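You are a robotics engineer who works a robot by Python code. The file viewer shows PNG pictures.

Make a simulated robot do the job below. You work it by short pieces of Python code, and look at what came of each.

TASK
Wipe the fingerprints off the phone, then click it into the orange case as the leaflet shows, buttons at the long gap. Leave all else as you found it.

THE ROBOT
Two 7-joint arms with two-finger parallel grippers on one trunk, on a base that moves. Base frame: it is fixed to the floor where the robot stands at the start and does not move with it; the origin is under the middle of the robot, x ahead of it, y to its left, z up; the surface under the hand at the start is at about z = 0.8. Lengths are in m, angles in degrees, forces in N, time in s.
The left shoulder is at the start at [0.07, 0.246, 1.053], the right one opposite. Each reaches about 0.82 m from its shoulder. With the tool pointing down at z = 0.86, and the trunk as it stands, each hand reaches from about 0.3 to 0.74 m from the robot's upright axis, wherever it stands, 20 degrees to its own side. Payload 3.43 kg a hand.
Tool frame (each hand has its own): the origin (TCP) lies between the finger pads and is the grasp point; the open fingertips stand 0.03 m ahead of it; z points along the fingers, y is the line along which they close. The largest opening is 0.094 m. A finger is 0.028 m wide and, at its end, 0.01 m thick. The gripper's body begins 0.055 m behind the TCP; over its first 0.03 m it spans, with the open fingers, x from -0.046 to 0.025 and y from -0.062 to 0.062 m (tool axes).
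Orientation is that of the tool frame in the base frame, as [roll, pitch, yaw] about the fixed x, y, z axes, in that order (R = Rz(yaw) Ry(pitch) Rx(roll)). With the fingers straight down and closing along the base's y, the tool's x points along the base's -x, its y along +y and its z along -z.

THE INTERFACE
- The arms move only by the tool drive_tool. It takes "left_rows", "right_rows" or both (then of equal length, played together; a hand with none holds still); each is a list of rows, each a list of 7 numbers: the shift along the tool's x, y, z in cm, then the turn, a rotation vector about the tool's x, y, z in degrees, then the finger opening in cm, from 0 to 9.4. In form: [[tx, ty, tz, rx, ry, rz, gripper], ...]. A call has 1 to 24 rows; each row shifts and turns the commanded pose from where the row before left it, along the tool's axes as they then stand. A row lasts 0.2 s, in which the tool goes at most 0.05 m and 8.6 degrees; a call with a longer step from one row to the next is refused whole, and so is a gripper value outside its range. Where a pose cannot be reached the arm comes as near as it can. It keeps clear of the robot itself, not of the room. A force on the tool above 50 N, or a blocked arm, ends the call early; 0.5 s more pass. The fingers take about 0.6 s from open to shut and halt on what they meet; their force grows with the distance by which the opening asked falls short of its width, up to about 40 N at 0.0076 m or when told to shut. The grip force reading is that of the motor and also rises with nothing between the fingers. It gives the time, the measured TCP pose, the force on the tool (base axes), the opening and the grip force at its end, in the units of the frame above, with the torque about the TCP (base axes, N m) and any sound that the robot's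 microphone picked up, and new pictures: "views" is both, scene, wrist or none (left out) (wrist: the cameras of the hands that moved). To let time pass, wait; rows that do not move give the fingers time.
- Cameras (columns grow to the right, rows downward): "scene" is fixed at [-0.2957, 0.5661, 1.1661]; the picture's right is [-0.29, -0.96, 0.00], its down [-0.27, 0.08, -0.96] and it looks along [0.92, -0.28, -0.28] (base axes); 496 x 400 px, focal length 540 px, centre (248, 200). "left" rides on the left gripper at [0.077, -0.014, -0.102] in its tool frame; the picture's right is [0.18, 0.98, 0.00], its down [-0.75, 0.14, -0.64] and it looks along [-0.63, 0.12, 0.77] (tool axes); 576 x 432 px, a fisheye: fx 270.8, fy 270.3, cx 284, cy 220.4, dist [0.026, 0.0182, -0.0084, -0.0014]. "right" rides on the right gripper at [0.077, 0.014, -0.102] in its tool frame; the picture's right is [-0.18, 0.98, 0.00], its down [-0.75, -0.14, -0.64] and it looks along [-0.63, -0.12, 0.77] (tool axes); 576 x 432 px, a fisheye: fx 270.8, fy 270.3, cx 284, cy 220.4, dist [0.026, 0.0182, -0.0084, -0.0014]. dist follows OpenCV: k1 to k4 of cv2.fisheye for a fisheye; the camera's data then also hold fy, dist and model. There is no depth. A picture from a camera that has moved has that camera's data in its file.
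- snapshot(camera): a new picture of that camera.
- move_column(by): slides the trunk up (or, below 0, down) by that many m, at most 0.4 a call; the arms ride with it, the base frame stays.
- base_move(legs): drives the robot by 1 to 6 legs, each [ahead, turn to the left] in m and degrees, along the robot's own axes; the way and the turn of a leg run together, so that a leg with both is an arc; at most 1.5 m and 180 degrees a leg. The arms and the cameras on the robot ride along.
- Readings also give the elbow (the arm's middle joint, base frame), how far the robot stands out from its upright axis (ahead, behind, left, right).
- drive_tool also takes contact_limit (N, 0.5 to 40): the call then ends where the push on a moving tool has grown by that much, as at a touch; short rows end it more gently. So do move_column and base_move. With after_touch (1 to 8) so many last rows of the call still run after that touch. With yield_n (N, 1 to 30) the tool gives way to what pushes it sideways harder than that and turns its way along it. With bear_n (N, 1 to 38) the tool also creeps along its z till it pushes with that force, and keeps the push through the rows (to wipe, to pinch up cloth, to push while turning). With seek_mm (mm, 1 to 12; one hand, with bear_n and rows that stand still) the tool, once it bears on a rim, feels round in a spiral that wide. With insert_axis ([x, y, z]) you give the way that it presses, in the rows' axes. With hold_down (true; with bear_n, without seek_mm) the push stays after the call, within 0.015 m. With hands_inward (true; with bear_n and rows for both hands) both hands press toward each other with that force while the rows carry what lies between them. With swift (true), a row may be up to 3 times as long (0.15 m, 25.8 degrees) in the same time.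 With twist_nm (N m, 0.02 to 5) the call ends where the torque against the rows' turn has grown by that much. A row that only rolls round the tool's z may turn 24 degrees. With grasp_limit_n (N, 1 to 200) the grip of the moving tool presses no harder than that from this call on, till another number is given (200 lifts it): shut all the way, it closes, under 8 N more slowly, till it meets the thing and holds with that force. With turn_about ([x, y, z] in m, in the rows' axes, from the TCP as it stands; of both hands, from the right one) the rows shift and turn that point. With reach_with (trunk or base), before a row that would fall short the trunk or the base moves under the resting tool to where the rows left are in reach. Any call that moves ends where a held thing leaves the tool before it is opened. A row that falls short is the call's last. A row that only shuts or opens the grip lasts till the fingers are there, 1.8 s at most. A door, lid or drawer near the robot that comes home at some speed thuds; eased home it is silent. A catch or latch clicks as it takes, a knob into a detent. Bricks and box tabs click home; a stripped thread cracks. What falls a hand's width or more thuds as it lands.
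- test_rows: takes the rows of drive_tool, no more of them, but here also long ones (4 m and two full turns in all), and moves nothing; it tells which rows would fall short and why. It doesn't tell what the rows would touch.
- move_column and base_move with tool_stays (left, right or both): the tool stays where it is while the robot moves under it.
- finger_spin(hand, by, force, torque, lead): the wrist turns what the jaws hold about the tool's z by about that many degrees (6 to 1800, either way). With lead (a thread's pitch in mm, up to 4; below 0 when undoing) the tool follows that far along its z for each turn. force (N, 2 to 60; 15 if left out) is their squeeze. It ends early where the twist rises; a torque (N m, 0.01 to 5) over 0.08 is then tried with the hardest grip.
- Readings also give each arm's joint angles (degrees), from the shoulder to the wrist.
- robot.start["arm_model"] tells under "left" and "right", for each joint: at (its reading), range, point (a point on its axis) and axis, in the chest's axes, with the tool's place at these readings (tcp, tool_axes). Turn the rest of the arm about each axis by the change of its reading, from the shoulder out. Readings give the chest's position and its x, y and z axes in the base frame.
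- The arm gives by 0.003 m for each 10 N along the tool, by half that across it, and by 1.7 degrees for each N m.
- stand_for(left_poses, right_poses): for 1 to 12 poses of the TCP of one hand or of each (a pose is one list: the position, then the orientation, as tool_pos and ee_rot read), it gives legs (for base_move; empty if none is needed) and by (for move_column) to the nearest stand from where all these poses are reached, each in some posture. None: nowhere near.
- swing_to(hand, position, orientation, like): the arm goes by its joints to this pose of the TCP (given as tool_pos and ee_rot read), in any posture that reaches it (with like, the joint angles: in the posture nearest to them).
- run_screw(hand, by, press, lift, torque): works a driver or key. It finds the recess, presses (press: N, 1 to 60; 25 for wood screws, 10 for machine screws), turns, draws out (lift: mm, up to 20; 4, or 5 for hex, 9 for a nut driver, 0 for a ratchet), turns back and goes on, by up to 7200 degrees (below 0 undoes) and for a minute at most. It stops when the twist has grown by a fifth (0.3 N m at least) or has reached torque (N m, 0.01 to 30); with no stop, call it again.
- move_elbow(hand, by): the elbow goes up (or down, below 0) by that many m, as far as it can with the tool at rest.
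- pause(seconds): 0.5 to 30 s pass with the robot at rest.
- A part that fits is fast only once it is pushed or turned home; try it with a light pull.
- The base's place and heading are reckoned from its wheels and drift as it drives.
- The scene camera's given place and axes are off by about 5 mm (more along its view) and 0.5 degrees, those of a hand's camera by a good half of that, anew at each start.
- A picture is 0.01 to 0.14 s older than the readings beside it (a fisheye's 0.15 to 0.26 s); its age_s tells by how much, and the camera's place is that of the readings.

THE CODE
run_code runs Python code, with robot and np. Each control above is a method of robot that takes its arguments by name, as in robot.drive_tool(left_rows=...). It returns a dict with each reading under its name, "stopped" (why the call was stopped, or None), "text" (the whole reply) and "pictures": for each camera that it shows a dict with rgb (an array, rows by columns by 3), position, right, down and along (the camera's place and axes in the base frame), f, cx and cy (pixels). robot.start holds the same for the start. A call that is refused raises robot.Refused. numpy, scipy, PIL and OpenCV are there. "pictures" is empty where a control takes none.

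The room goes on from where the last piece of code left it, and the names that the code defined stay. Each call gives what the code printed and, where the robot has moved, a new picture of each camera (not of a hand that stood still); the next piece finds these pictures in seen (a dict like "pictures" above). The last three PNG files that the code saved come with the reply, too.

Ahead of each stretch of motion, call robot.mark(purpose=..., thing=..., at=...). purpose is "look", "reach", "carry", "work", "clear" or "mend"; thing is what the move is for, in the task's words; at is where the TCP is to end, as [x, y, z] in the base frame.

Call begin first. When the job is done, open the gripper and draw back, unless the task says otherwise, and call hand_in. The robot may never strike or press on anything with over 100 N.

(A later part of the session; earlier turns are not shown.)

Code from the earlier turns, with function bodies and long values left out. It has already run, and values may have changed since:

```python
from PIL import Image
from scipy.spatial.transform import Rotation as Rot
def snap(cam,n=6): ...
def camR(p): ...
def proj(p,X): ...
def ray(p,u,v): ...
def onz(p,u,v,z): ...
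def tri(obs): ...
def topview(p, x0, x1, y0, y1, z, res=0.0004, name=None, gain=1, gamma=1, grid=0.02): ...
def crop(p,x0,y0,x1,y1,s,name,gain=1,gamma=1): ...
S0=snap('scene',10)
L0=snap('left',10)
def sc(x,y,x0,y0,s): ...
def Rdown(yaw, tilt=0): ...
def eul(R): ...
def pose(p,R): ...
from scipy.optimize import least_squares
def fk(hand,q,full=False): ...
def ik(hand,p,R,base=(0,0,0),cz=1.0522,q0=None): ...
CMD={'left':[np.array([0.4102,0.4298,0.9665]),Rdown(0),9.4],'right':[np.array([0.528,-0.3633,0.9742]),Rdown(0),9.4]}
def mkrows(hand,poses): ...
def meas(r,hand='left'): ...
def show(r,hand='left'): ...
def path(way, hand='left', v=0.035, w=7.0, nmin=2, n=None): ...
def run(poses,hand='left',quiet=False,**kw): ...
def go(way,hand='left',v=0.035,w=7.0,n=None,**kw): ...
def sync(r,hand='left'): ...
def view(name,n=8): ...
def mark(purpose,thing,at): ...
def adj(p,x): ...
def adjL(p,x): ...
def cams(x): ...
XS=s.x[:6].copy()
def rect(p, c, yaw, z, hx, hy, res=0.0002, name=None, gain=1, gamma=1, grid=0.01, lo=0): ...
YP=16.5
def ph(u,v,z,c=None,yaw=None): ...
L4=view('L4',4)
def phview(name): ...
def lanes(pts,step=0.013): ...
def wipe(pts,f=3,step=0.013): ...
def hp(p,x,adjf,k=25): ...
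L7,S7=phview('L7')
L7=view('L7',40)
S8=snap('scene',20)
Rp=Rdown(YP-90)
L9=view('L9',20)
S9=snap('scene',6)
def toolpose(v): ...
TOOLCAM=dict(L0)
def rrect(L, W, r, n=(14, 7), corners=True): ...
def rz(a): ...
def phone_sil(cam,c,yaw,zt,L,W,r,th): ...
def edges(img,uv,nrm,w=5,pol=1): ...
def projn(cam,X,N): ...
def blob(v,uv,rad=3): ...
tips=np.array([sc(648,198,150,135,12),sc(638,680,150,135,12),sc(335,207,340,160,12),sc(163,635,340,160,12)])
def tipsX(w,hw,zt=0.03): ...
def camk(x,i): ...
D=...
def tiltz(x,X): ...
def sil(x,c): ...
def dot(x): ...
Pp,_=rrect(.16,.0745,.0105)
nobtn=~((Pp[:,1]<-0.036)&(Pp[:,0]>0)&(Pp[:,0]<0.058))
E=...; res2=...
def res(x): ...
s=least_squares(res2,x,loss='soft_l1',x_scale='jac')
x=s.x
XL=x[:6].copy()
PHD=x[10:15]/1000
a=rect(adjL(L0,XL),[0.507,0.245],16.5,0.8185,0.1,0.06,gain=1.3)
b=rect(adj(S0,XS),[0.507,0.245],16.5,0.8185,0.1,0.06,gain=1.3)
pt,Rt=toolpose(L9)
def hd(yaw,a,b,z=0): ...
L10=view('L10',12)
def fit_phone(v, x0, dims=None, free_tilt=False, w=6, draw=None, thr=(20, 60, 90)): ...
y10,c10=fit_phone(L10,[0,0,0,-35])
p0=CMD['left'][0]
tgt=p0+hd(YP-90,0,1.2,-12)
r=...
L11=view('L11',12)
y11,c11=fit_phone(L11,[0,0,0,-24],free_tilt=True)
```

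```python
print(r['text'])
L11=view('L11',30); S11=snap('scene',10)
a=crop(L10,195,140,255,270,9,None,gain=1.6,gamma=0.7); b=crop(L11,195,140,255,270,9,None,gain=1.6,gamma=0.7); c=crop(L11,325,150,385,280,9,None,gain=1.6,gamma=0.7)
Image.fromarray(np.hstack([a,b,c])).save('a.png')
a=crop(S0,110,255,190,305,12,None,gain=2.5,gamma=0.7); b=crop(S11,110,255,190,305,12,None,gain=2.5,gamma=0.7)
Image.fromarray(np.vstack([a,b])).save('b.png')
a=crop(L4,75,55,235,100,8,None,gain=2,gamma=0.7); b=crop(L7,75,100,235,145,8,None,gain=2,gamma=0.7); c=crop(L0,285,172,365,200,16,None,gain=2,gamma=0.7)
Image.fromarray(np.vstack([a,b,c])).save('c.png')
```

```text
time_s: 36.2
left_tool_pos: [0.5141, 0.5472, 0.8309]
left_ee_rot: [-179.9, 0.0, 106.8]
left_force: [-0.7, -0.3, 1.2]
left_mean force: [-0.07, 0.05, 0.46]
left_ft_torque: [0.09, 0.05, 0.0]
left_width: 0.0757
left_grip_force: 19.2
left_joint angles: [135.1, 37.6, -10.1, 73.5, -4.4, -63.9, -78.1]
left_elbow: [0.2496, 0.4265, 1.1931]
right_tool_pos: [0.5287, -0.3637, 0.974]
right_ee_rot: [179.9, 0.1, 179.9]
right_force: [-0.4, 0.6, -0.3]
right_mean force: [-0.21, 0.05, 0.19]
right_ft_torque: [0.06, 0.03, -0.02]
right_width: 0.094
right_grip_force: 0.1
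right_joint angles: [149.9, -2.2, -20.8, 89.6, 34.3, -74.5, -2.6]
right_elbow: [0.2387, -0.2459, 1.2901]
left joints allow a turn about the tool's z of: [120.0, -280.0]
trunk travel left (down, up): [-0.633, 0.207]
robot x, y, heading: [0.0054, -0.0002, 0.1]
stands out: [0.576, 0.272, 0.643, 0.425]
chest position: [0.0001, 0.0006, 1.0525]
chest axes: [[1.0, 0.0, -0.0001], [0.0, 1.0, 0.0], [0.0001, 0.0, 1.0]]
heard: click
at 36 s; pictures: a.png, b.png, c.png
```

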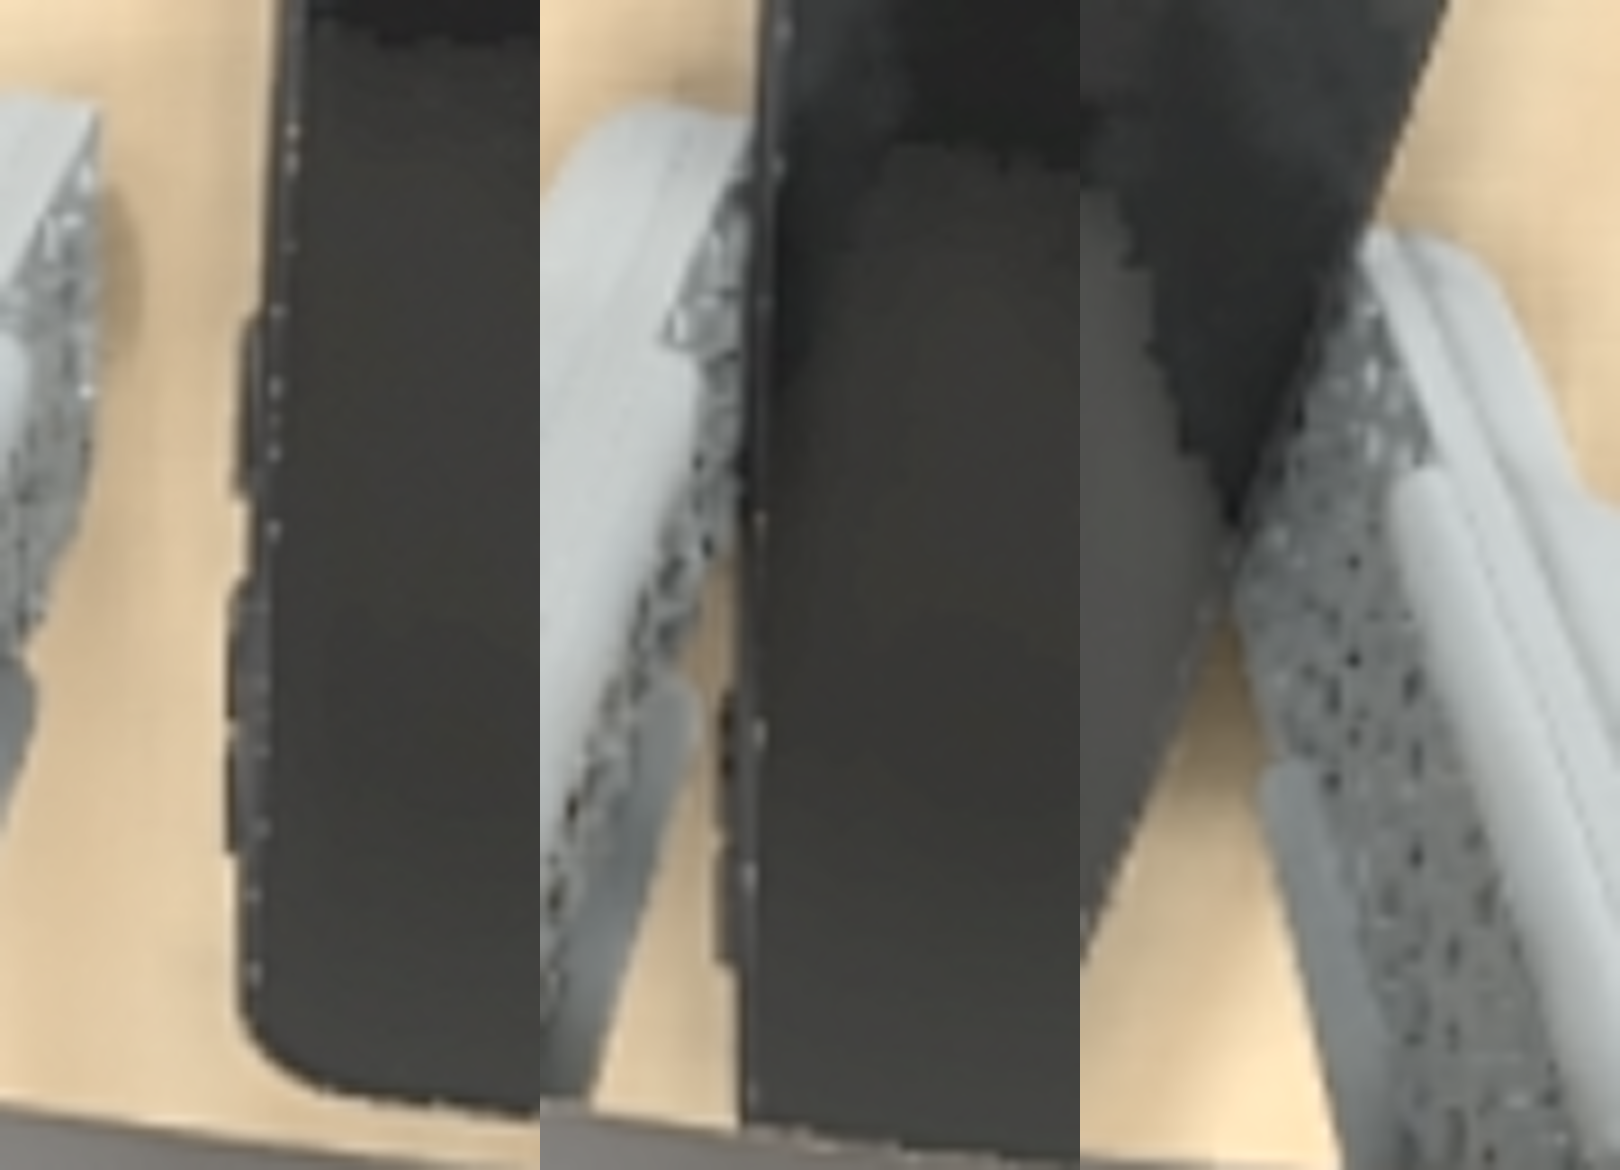

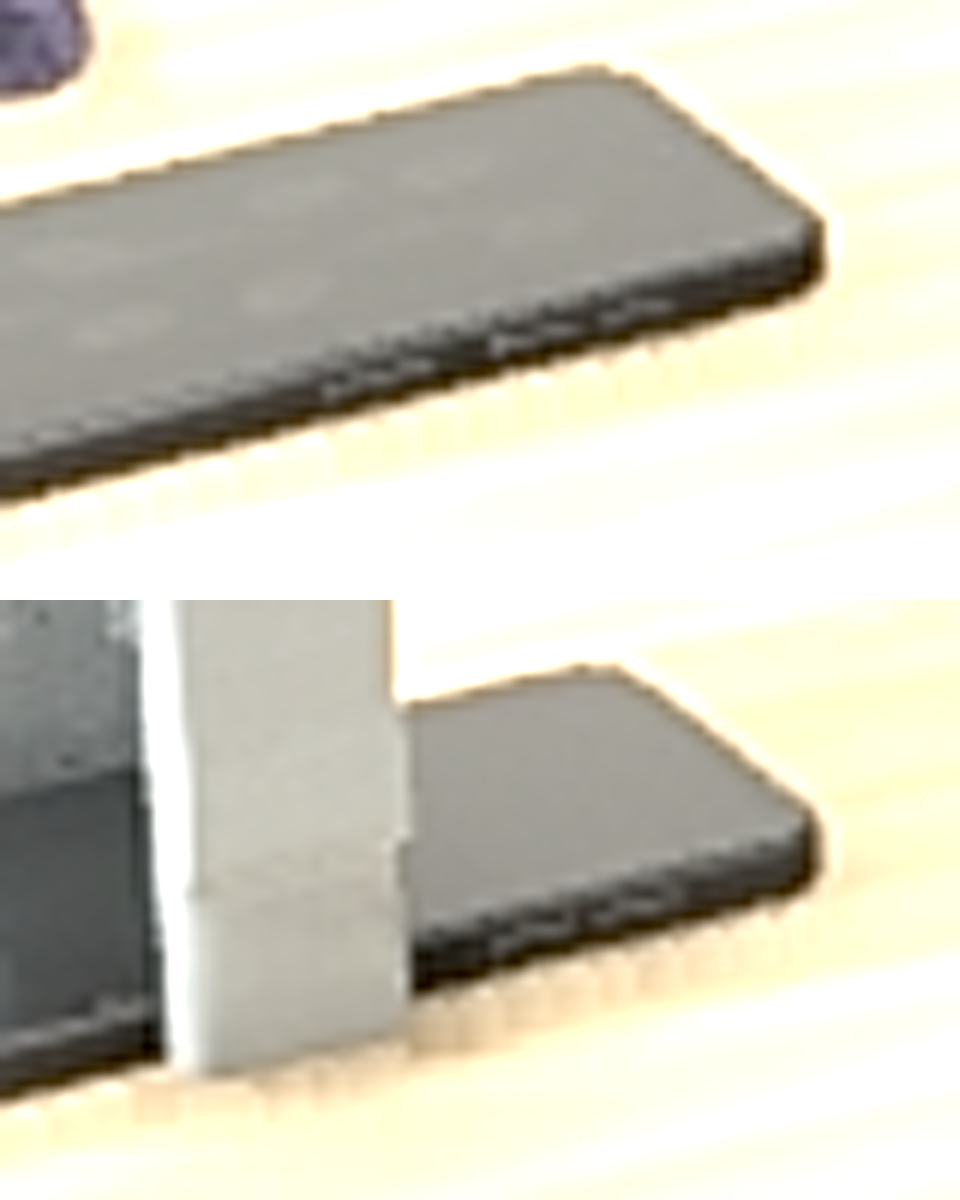

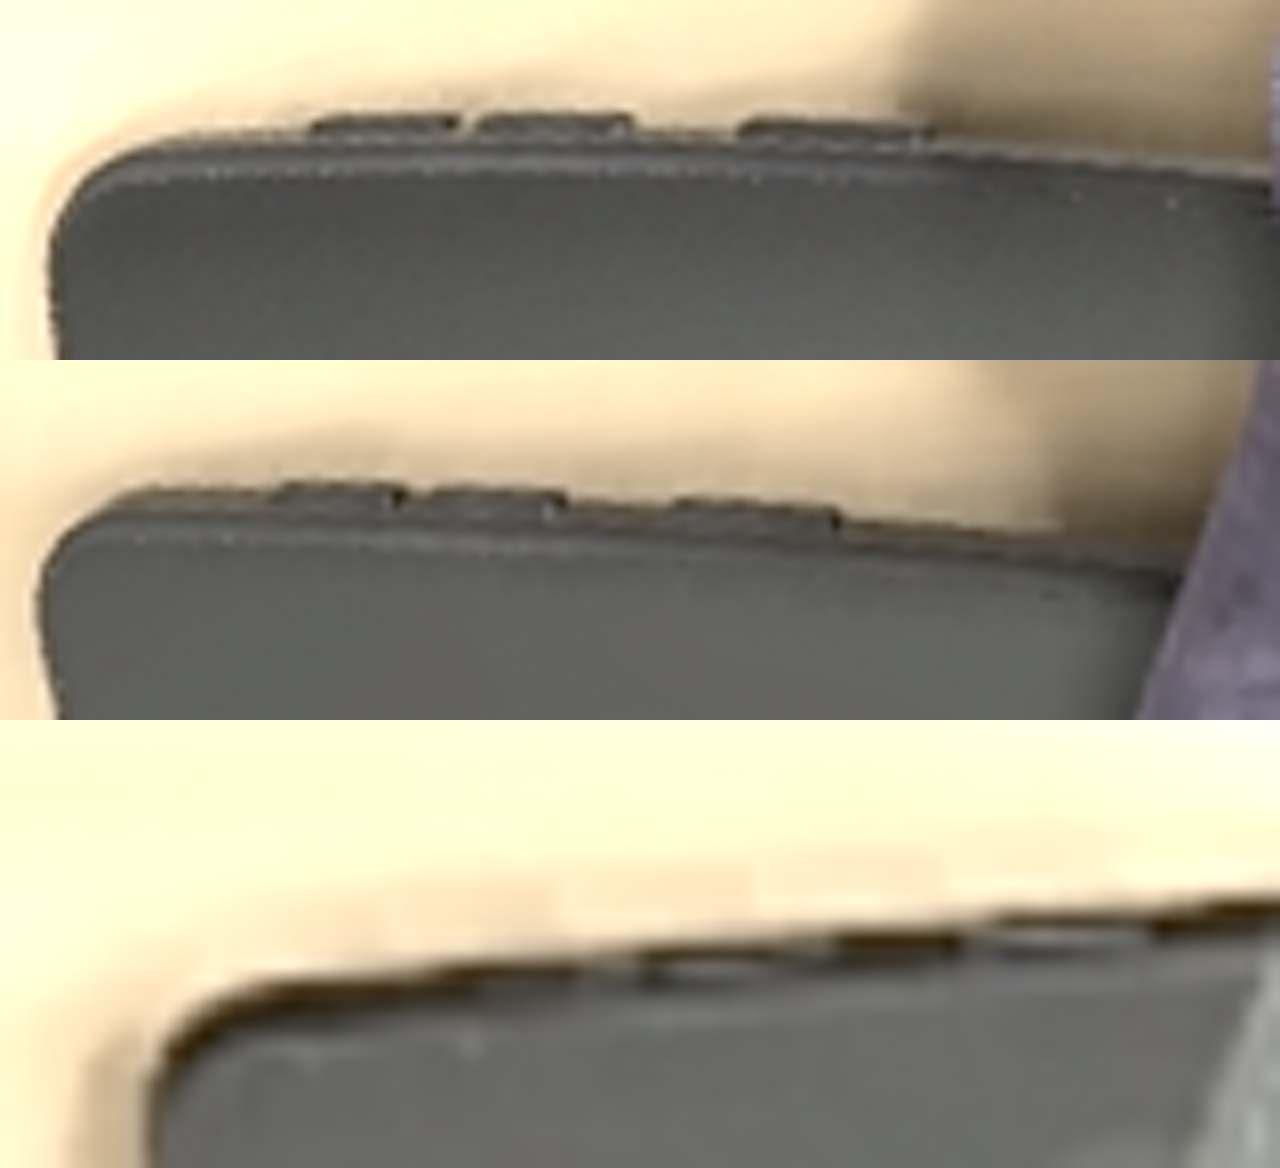

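```python
p0=CMD['left'][0]
mark('mend','phone',p0)
r=run([(p0,Rp,8.6)])
L12=view('L12',12)
y12,c12=fit_phone(L12,[0,0,0,-24],free_tilt=True)
crop(L12,180,10,420,290,4,'a.png',gain=1.5,gamma=0.7);
```

```text
t 36.8 stopped None pos [0.5142 0.5472 0.8306] d(mm) [ 1.1  2.2 -1.4] rot [-179.9, 0.0, 106.8] drot [-0.03  0.1   0.3 ]
  F [0.1, -0.1, 0.3] T [-0.02, 0.03, 0.0] w 0.0858 gf 0.0 q [135.0, 37.6, -10.1, 73.5, -4.4, -63.9, -78.1] chest [0.0002, 0.0006, 1.0525]
  >> left_mean force: [-0.49, -0.08, 0.0]
  >> right_mean force: [-0.04, -0.03, -0.09]
  >> left joints allow a turn about the tool's z of: [120.0, -280.0]
phone in hand frame [  1.11   0.16   0.49 -24.01  -0.14  -0.16] n 18 rms px 0.08
at 37 s; pictures: scene, left, a.png
```

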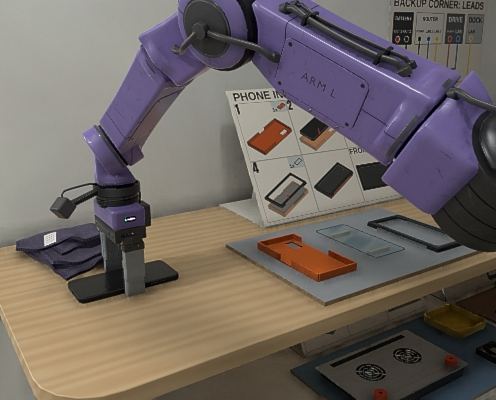

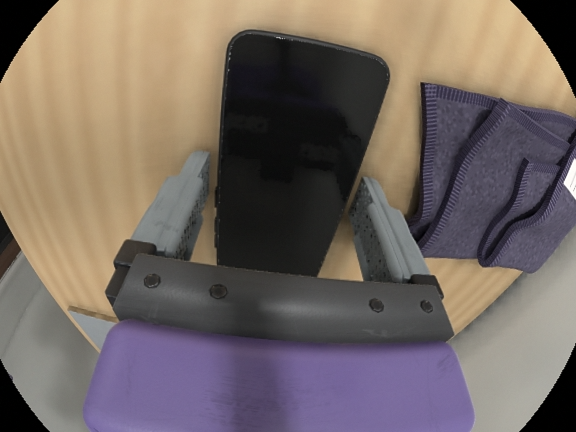

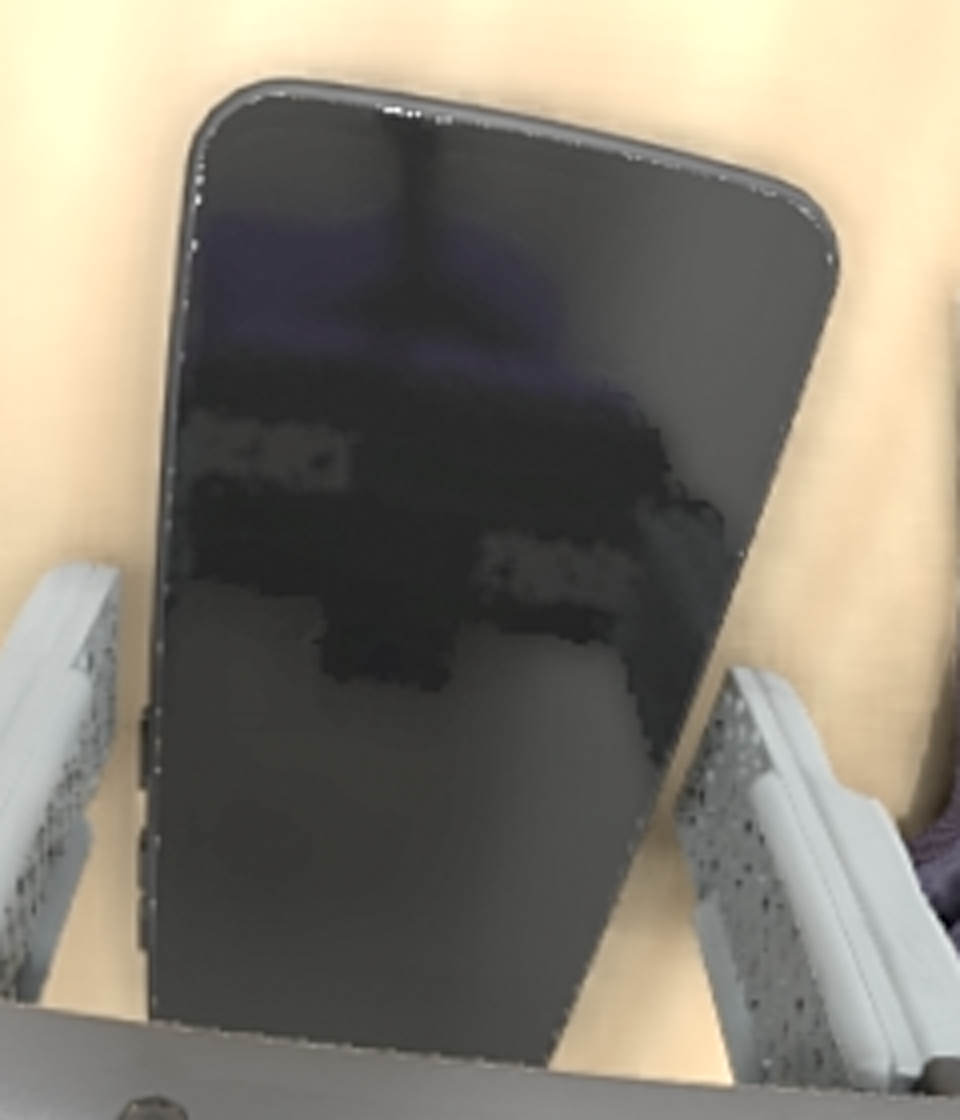

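```python
p0=CMD['left'][0]; CORN=np.array([0.0133,0,0.03])
k0=p0+Rp@CORN; k1=k0+hd(YP-90,3.8,0,0.3)
def at_corner(k,R): return k-R@CORN
ps=[]
for f,up in zip((0.2,0.52,0.84,1),(0.8,1.5,0.8,0)):
    R=Rdown(YP-90,20*f); ps.append((at_corner(k0+(k1-k0)*f+[0,0,up/1000],R),R,8.6))
Rc2=Rdown(16.8,20)
print(robot.test_rows(left_rows=mkrows('left',ps+[(ps[-1][0]+[0,0,0.05],ps[-1][1],6),([0.497,0.243,0.88],Rc2,6),([0.497,0.243,0.84],Rc2,6)]))['text'],ik('left',[0.497,0.243,0.84],Rc2)[0].round(0))
mark('mend','phone',ps[-1][0])
r=run(ps)
def handcam(v,tilt=0):
    c=dict(v); t=adjL(TOOLCAM,XL); F=Rdown(0,tilt)
    for k in('position','right','down','along'): c[k]=F@t[k]
    return c
def fit_phone(v,x0,tilt=0,dims=None,free_tilt=True,w=6,thr=(20,60,90),ch=0,mask=None):
    c=handcam(v,tilt); dims=PHD if dims is None else dims; y=np.array((list(x0)+[0,0])[:6],float)
    def S(y):
        X,N=phone_sil(c,y[:2]/1000,y[2],y[3]/1000,*dims[:4]); X[:,2]+=X[:,0]*np.radians(y[4])+X[:,1]*np.radians(y[5]); return X,N
    for it in range(3):
        uv,n=projn(c,*S(y)); e=edges(v['avg'][...,ch],uv,n,w=w if it==0 else 3)
        ok=(e[:,1]>thr[0])&(e[:,2]<thr[1])&(e[:,3]>thr[2])&nobtn&~((abs(Pp[:,1])>0.036)&(Pp[:,0]>-0.02)&(Pp[:,0]<0.02)); q=uv+e[:,:1]*n
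        if mask is not None: ok&=mask
        s=least_squares(lambda y:np.r_[((proj(c,S(y)[0])-q)*n).sum(1)[ok]/0.4,y[4:]/(2 if free_tilt else 0.2)],y,loss='soft_l1',x_scale='jac'); y=s.x
    print('phone in hand frame',y.round(2),'n',ok.sum(),'rms px',(s.fun[:-2].std()*0.4).round(2))
    return y,c
L13=view('L13',12)
y13,c13=fit_phone(L13,[9.4,0,0.5,-27],20,w=8)
print('corner',Rdown(0,20)@CORN*1000)
crop(L13,150,0,420,250,4,'a.png',gain=1.5,gamma=0.7);
```

```text
every row is in reach [151. -16.  -4. 120.  38. -17.  -3.]
t 38.0 stopped None pos [0.5104 0.5528 0.8346] d(mm) [-0.6  0.8 -0.4] rot [-179.9, 19.9, 106.6] drot [0.07 0.12 0.07]
  F [0.6, 0.2, 0.0] T [-0.01, 0.01, 0.01] w 0.0858 gf 0.1 q [132.9, 51.7, -1.3, 63.9, 7.4, -77.4, -85.6] chest [0.0002, 0.0009, 1.0525]
  >> left joints allow a turn about the tool's z of: [100.0, -280.0]
phone in hand frame [  8.68   0.88   0.58 -27.75   1.04   0.05] n 35 rms px 0.23
corner [ -2.23730756   0.         -32.73964653]
at 38 s; pictures: scene, left, a.png
```

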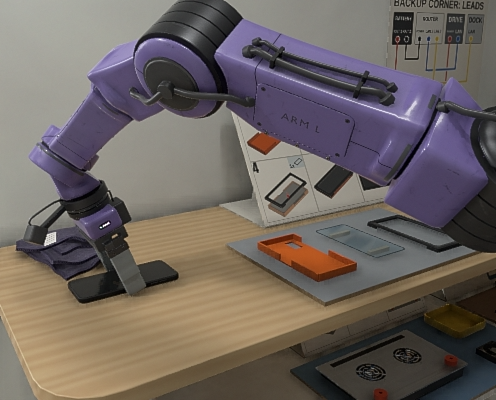

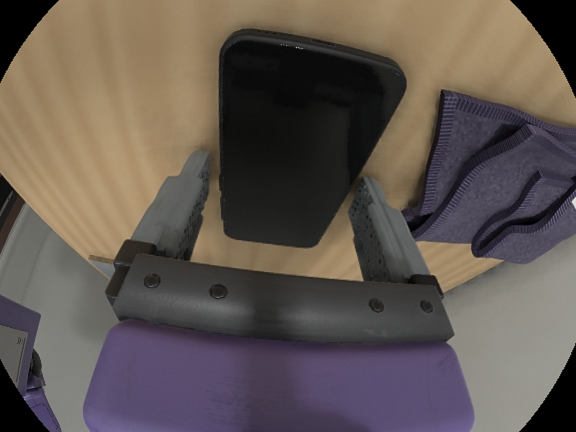

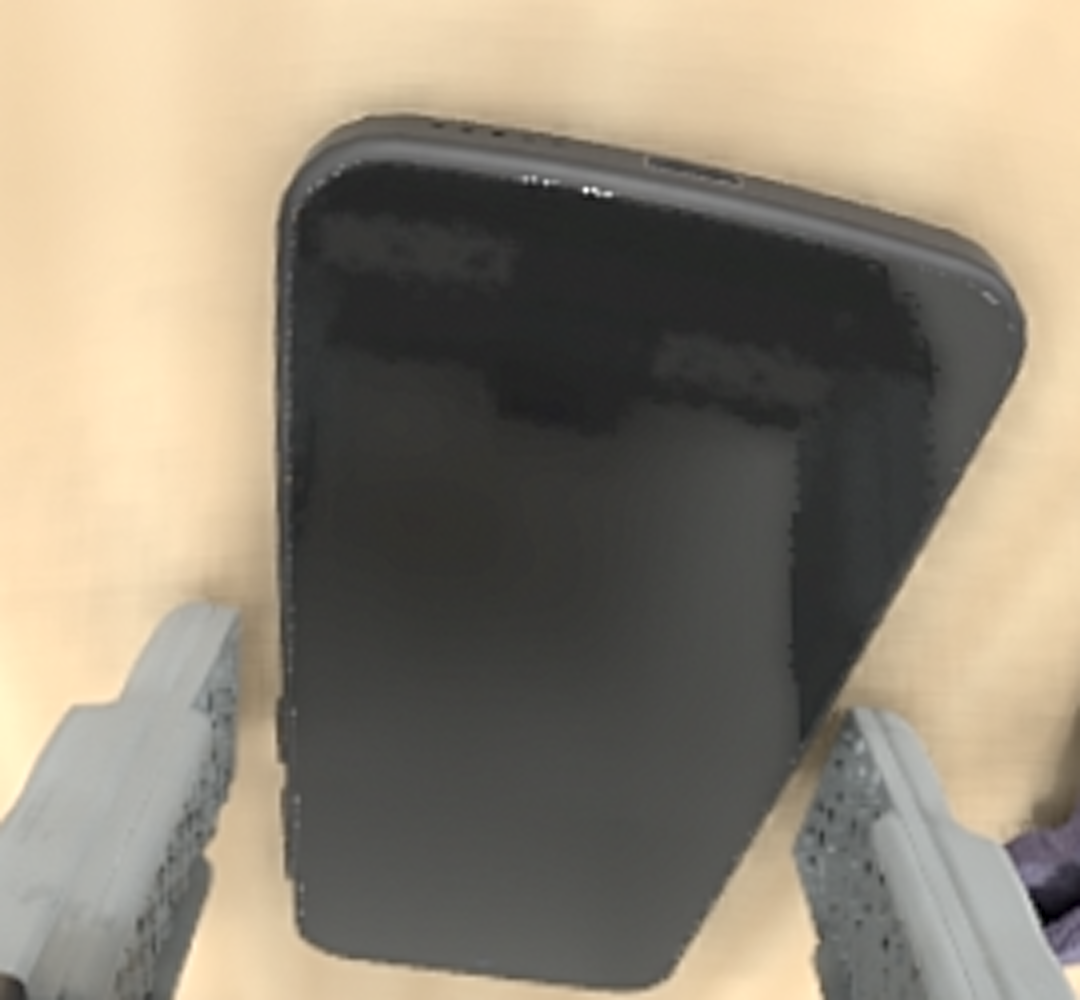

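```python
def body(y): return y[:3]/1000,Rot.from_euler('ZYX',[y[3],-y[4],y[5]],degrees=True).as_matrix()   # x,y,z mm, yaw, pitch(nose up), roll(left up)
def psil(c,y,d):
    L,W,rc,th,re=np.array(d[:5])/1000; o,R=body(y); cp=R.T@(c['position']-o)
    P,N=rrect(L,W,rc); dn=((cp[:2]-P)*N).sum(1); vis=dn>0
    zc=np.where(vis,-th+re,-re); a=np.c_[dn+re,cp[2]-zc]; a/=np.linalg.norm(a,axis=1)[:,None]
    m=np.c_[a[:,1],-a[:,0]]
    X=np.c_[P+N*(re*(m[:,0]-1))[:,None],zc+re*m[:,1]]
    return X@R.T+o,np.c_[N,np.zeros(len(N))]@R.T
nofing=~((abs(Pp[:,1])>0.036)&(abs(Pp[:,0])<0.02))
VV=[(L9,0,[3.6,-4.5,-96.8,-.25,0,0]),(L10,0,[.35,1.5,-36,.4,0,0]),(L12,0,[1.1,.16,-24,.5,0,0]),(L13,20,[8.7,.9,-27.7,.6,0.5,0])]
z=np.r_[159.5,74.6,10.8,8.2,1.5,np.concatenate([v[2] for v in VV])]
for it in range(3):
    EE=[]
    for i,(v,t,_) in enumerate(VV):
        c=handcam(v,t); uv,n=projn(c,*psil(c,z[5+6*i:11+6*i],z)); e=edges(v['avg'][...,0],uv,n,w=4)
        EE.append((c,(e[:,1]>15)&(e[:,2]<70)&(e[:,3]>90)&nobtn&nofing,uv+e[:,:1]*n,n))
    def f(z):
        o=[((proj(c,psil(c,z[5+6*i:11+6*i],z)[0])-q)*n).sum(1)[ok]/0.2 for i,(c,ok,q,n) in enumerate(EE)]
        Y=z[5:].reshape(-1,6)
        return np.concatenate(o+[Y[:,4:].ravel()/0.4,[(z[0]-159.7)/0.5,(z[3]-8)/1,(z[4]-1.5)/1,(Y[1,2]-Y[0,2]-60.8)/0.5]])
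    s=least_squares(f,z,loss='soft_l1',x_scale='jac'); z=s.x
print(z[:5].round(2),s.cost,s.fun.std()); print(z[5:].reshape(-1,6).round(2)); PD=z[:5].copy(); y13=z[-6:].copy()
```

```text
[159.7   74.63  11.03   8.04   1.46] 11.686462307709892 0.47123468146465225
[[  3.72  -4.5  -96.16  -0.26  -0.01  -0.02]
 [  0.34   1.57 -35.36   0.38  -0.02   0.2 ]
 [  1.12   0.17 -23.32   0.48  -0.08  -0.05]
 [  8.07   0.89 -26.88   0.56   1.08   0.02]]
at 38 s; pictures: none, as the robot has not moved
```

```python
def fitp(v,y0,tilt=20,w=5,thr=(12,70,80),ch=0,mask=None):
    c=handcam(v,tilt); y=np.array(y0,float); yp=y.copy()
    for it in range(3):
        uv,n=projn(c,*psil(c,y,PD)); e=edges(v['avg'][...,ch],uv,n,w=w if it==0 else 3)
        ok=(e[:,1]>thr[0])&(e[:,2]<thr[1])&(e[:,3]>thr[2])&nobtn&nofing; q=uv+e[:,:1]*n
        if mask is not None: ok&=mask
        s=least_squares(lambda y:np.r_[((proj(c,psil(c,y,PD)[0])-q)*n).sum(1)[ok]/0.2,(y[4:]-yp[4:])/2],y,loss='soft_l1',x_scale='jac'); y=s.x
    print('phone in hand',y.round(2),'n',ok.sum(),'rms px',(s.fun[:-2].std()*0.2).round(2)); return y
p0,Rg,_=CMD['left']; tgt=p0+hd(YP-90,0,0.6,-0.4)
mark('mend','phone',tgt)
r=run([(tgt,Rg,8.1),(tgt,Rg,6.0)],grasp_limit_n=24)
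L14=view('L14',12); y14=fitp(L14,y13)
a=crop(L13,195,140,255,270,8,None,gain=1.6,gamma=0.7); b=crop(L14,195,140,255,270,8,None,gain=1.6,gamma=0.7)
Image.fromarray(np.hstack([a,b])).save('a.png')
```

```text
t 39.0 stopped None pos [0.5115 0.5527 0.8343] d(mm) [-0.1  0.6 -0.3] rot [-179.9, 20.1, 106.7] drot [-0.12  0.06  0.17]
  F [0.1, 0.2, 0.2] T [0.05, -0.02, -0.03] w 0.0757 gf 23.3 q [132.6, 51.8, -1.0, 63.5, 7.6, -77.6, -85.7] chest [0.0003, 0.0006, 1.0525]
  >> left joints allow a turn about the tool's z of: [100.0, -280.0]
phone in hand [  8.83   0.02 -26.26   0.31  -0.06  -0.07] n 35 rms px 0.09
at 39 s; pictures: scene, left, a.png
```

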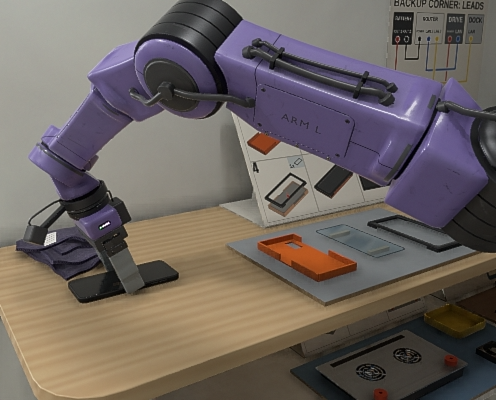

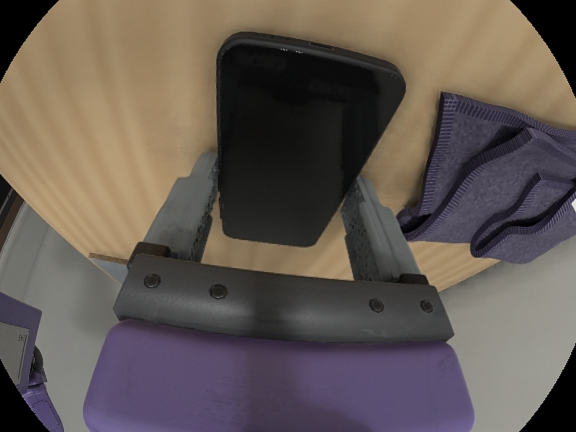

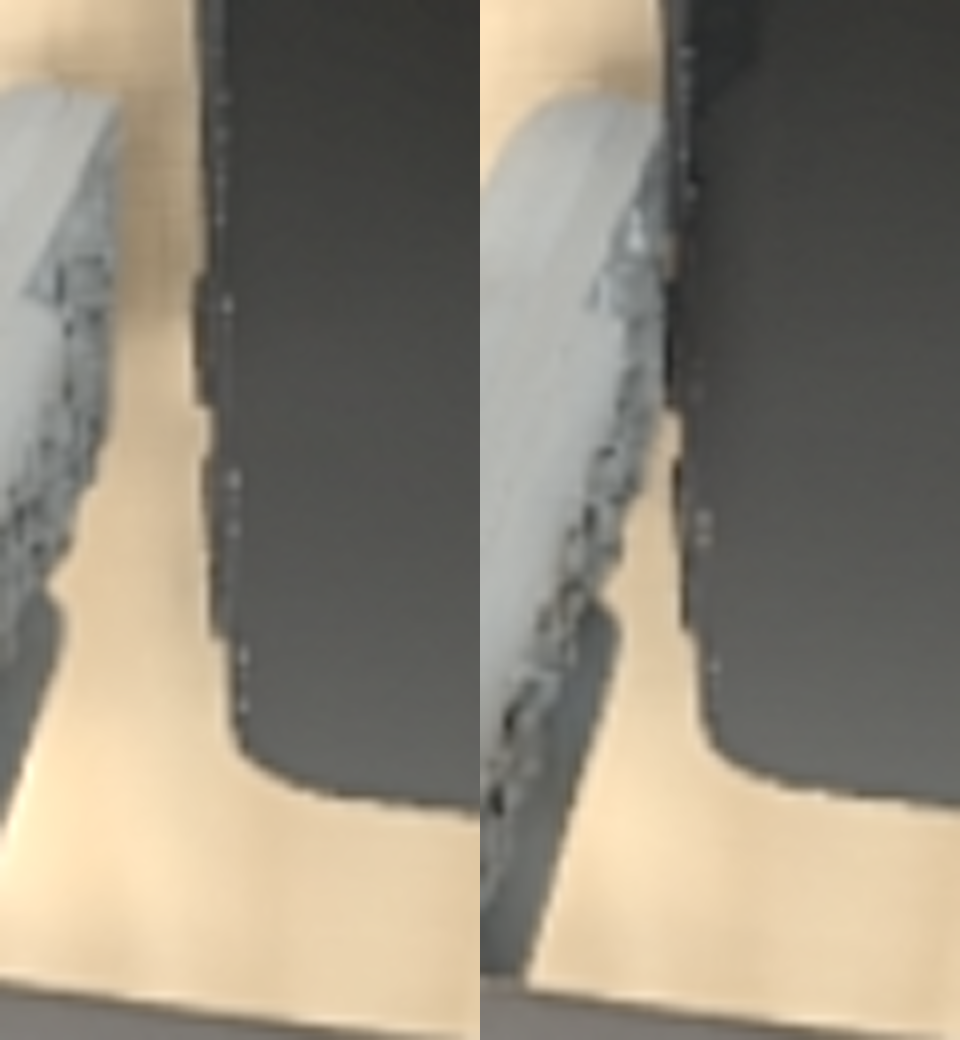

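```python
CS=np.array([0.5065,0.2455]); YC=16.8
p0=CMD['left'][0]
fin=np.r_[CS,0.842]-hd(YC,8.8,0,0)
mark('carry','phone',fin)
r=go([(p0+[0,-0.002,0.022],Rg,6.0)],v=0.01)
L15=view('L15',6); y15=fitp(L15,y14)
if r['stopped'] is None and np.abs(y15-y14).max()<1.0:
    way=[(p0+[0,-0.035,0.055],Rdown(YP-80,20),6),([0.485,0.345,0.895],Rdown(-8,20),6)]
    print(robot.test_rows(left_rows=mkrows('left',path(way,v=0.025,w=6.5)))['text'])
    r=go(way,v=0.025,w=6.5)
    L16=view('L16',15); y16=fitp(L16,y15)
    crop(L16,0,0,330,290,4,'a.png',gain=1.3,gamma=0.8)
```

```text
t 40.3 stopped None pos [0.5101 0.5522 0.8554] d(mm) [-1.5  2.1 -1.2] rot [-179.8, 20.1, 106.7] drot [-0.15  0.15  0.13]
  F [0.2, -0.2, -0.9] T [0.04, 0.0, 0.03] w 0.0756 gf 23.0 q [136.4, 51.2, -2.5, 64.5, 7.6, -79.8, -83.6] chest [0.0004, 0.0009, 1.0525]
  >> left joints allow a turn about the tool's z of: [100.0, -280.0]
phone in hand [  8.83   0.04 -26.24   0.3   -0.1   -0.13] n 35 rms px 0.12
every row is in reach
t 43.2 stopped None pos [0.4848 0.3454 0.8934] d(mm) [-0.2  0.4 -1.6] rot [-180.0, 20.1, 171.8] drot [-0.01 -0.1  -0.2 ]
  F [-1.1, -0.3, -1.7] T [-0.03, 0.02, 0.02] w 0.0756 gf 23.1 q [160.7, 10.7, -14.3, 119.4, 16.3, -24.7, -28.6] chest [0.0003, 0.0006, 1.0525]
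  >> left joints allow a turn about the tool's z of: [220.0, -220.0]
phone in hand [  8.86   0.01 -26.3    0.27  -0.13  -0.16] n 34 rms px 0.1
at 43 s; pictures: scene, left, a.png
```

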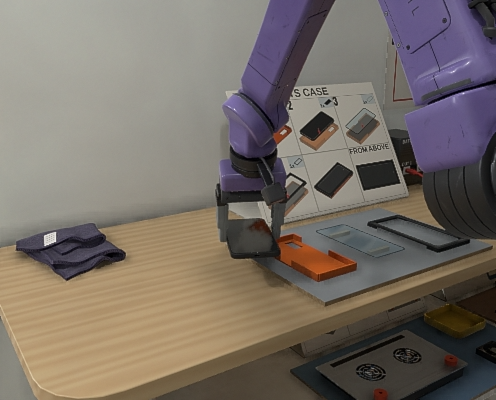

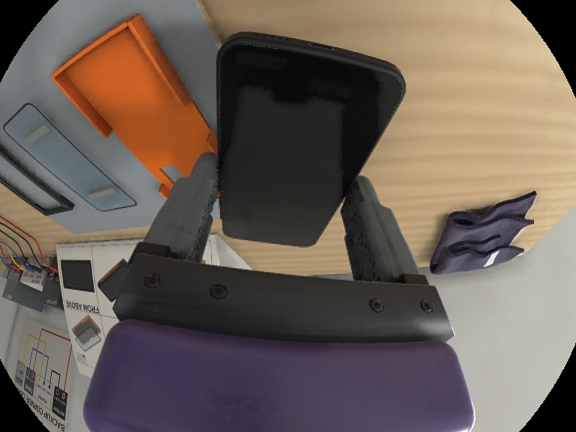

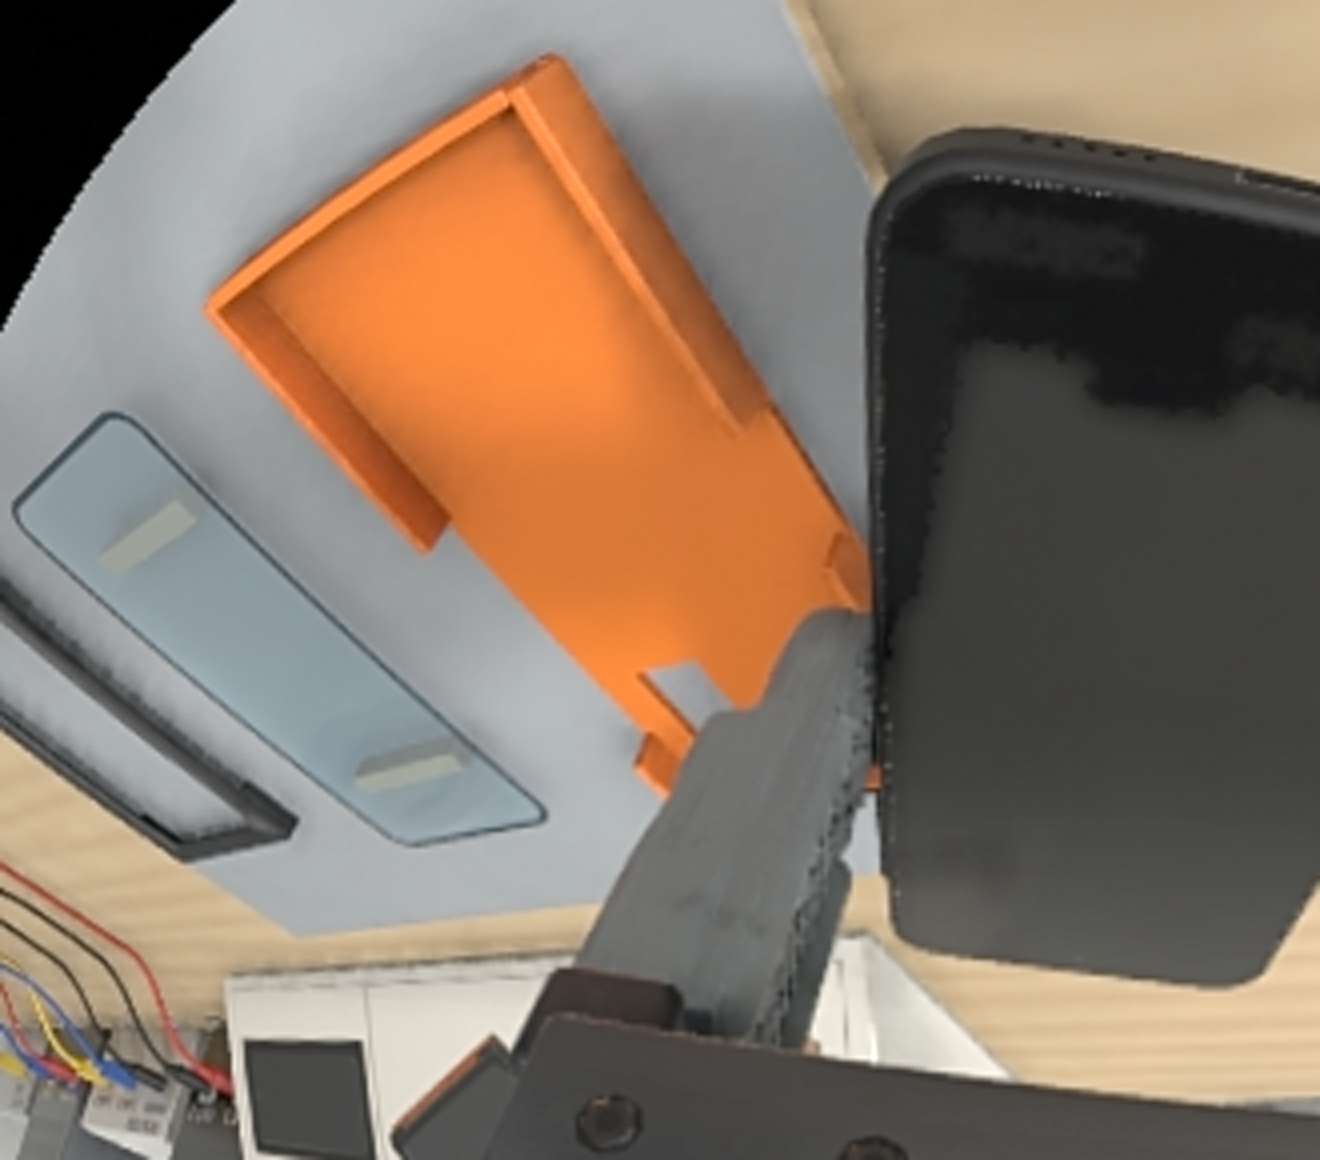

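```python
L16=view('L16',30)
crop(L16,45,5,165,145,9,'a.png',gain=1.2)
crop(L16,145,85,230,205,10,'b.png',gain=1.2)
a=rect(adjL(L16,XL),CS,YC,0.8175,0.1,0.06,gain=1.3)
b=rect(adjL(L0,XL),CS,YC,0.8175,0.1,0.06,gain=1.3)
Image.fromarray(np.hstack([a,b])).save('c.png')
```

```text
at 43 s; pictures: a.png, b.png, c.png
```

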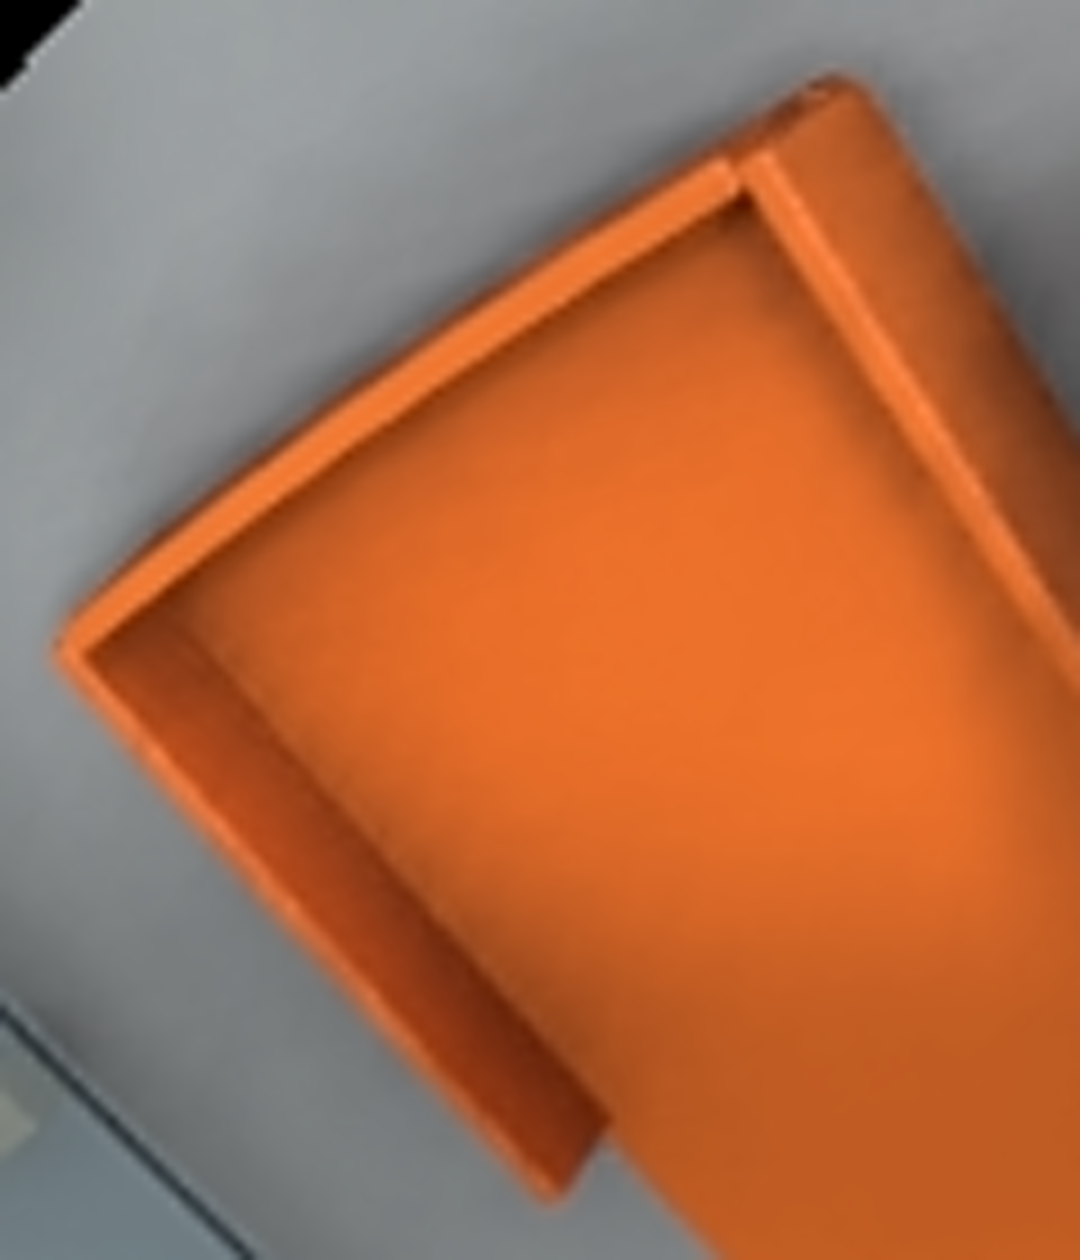

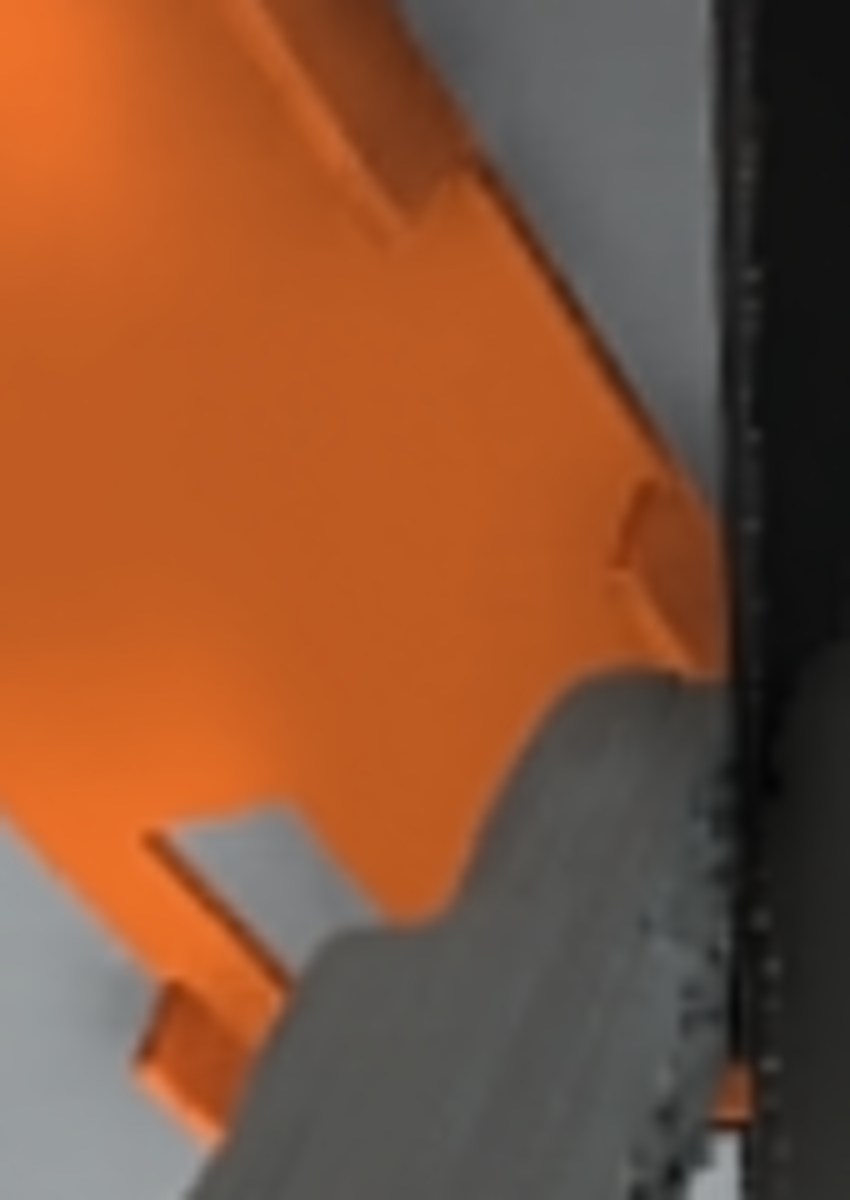

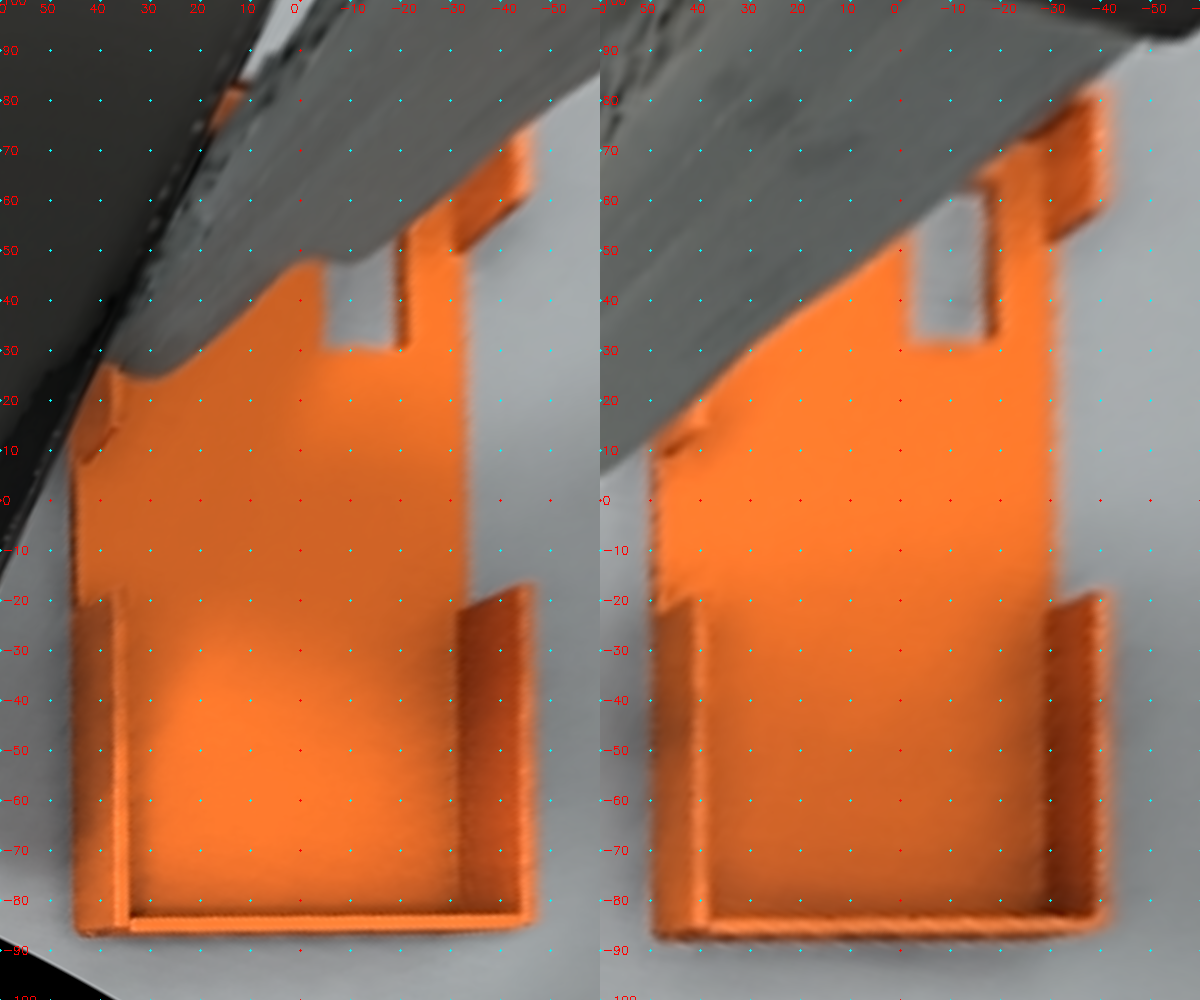

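```python
YC=17.0; Rc2=Rdown(YC-0.3,20)
fin=np.r_[CS,0.842]+hd(YC,-1.5-8.8,-3.5,0)
tgt=fin+hd(YC,-12,0,32)
mark('carry','phone',fin)
r=go([(tgt+hd(YC,0,35,12),Rdown(9,20),6),(tgt,Rc2,6)],v=0.02,w=5)
L17=view('L17',25); y17=fitp(L17,y16)
crop(L17,150,0,440,260,4.5,'a.png',gain=1.3,gamma=0.8)
c17=handcam(L17,20)
rect(c17,[0.0208,0],0,-0.0555,0.1,0.07,gain=1.3,name='b.png'); print(toolpose(L17)[0])
```

```text
t 45.3 stopped None pos [0.4866 0.237  0.8718] d(mm) [ 0.4  1.4 -2.2] rot [179.9, 20.1, -163.6] drot [ 0.12 -0.07 -0.27]
  F [0.1, -1.0, -1.2] T [-0.02, 0.02, -0.01] w 0.0756 gf 23.1 q [157.4, -17.0, -2.0, 122.3, 33.6, -20.6, 3.2] chest [0.0003, 0.0006, 1.0525]
  >> left joints allow a turn about the tool's z of: [270.0, 0.0]
phone in hand [  9.01   0.12 -26.59   0.09   0.02  -0.12] n 26 rms px 0.11
[0.48792474 0.23620875 0.87109461]
at 45 s; pictures: scene, left, a.png, b.png
```

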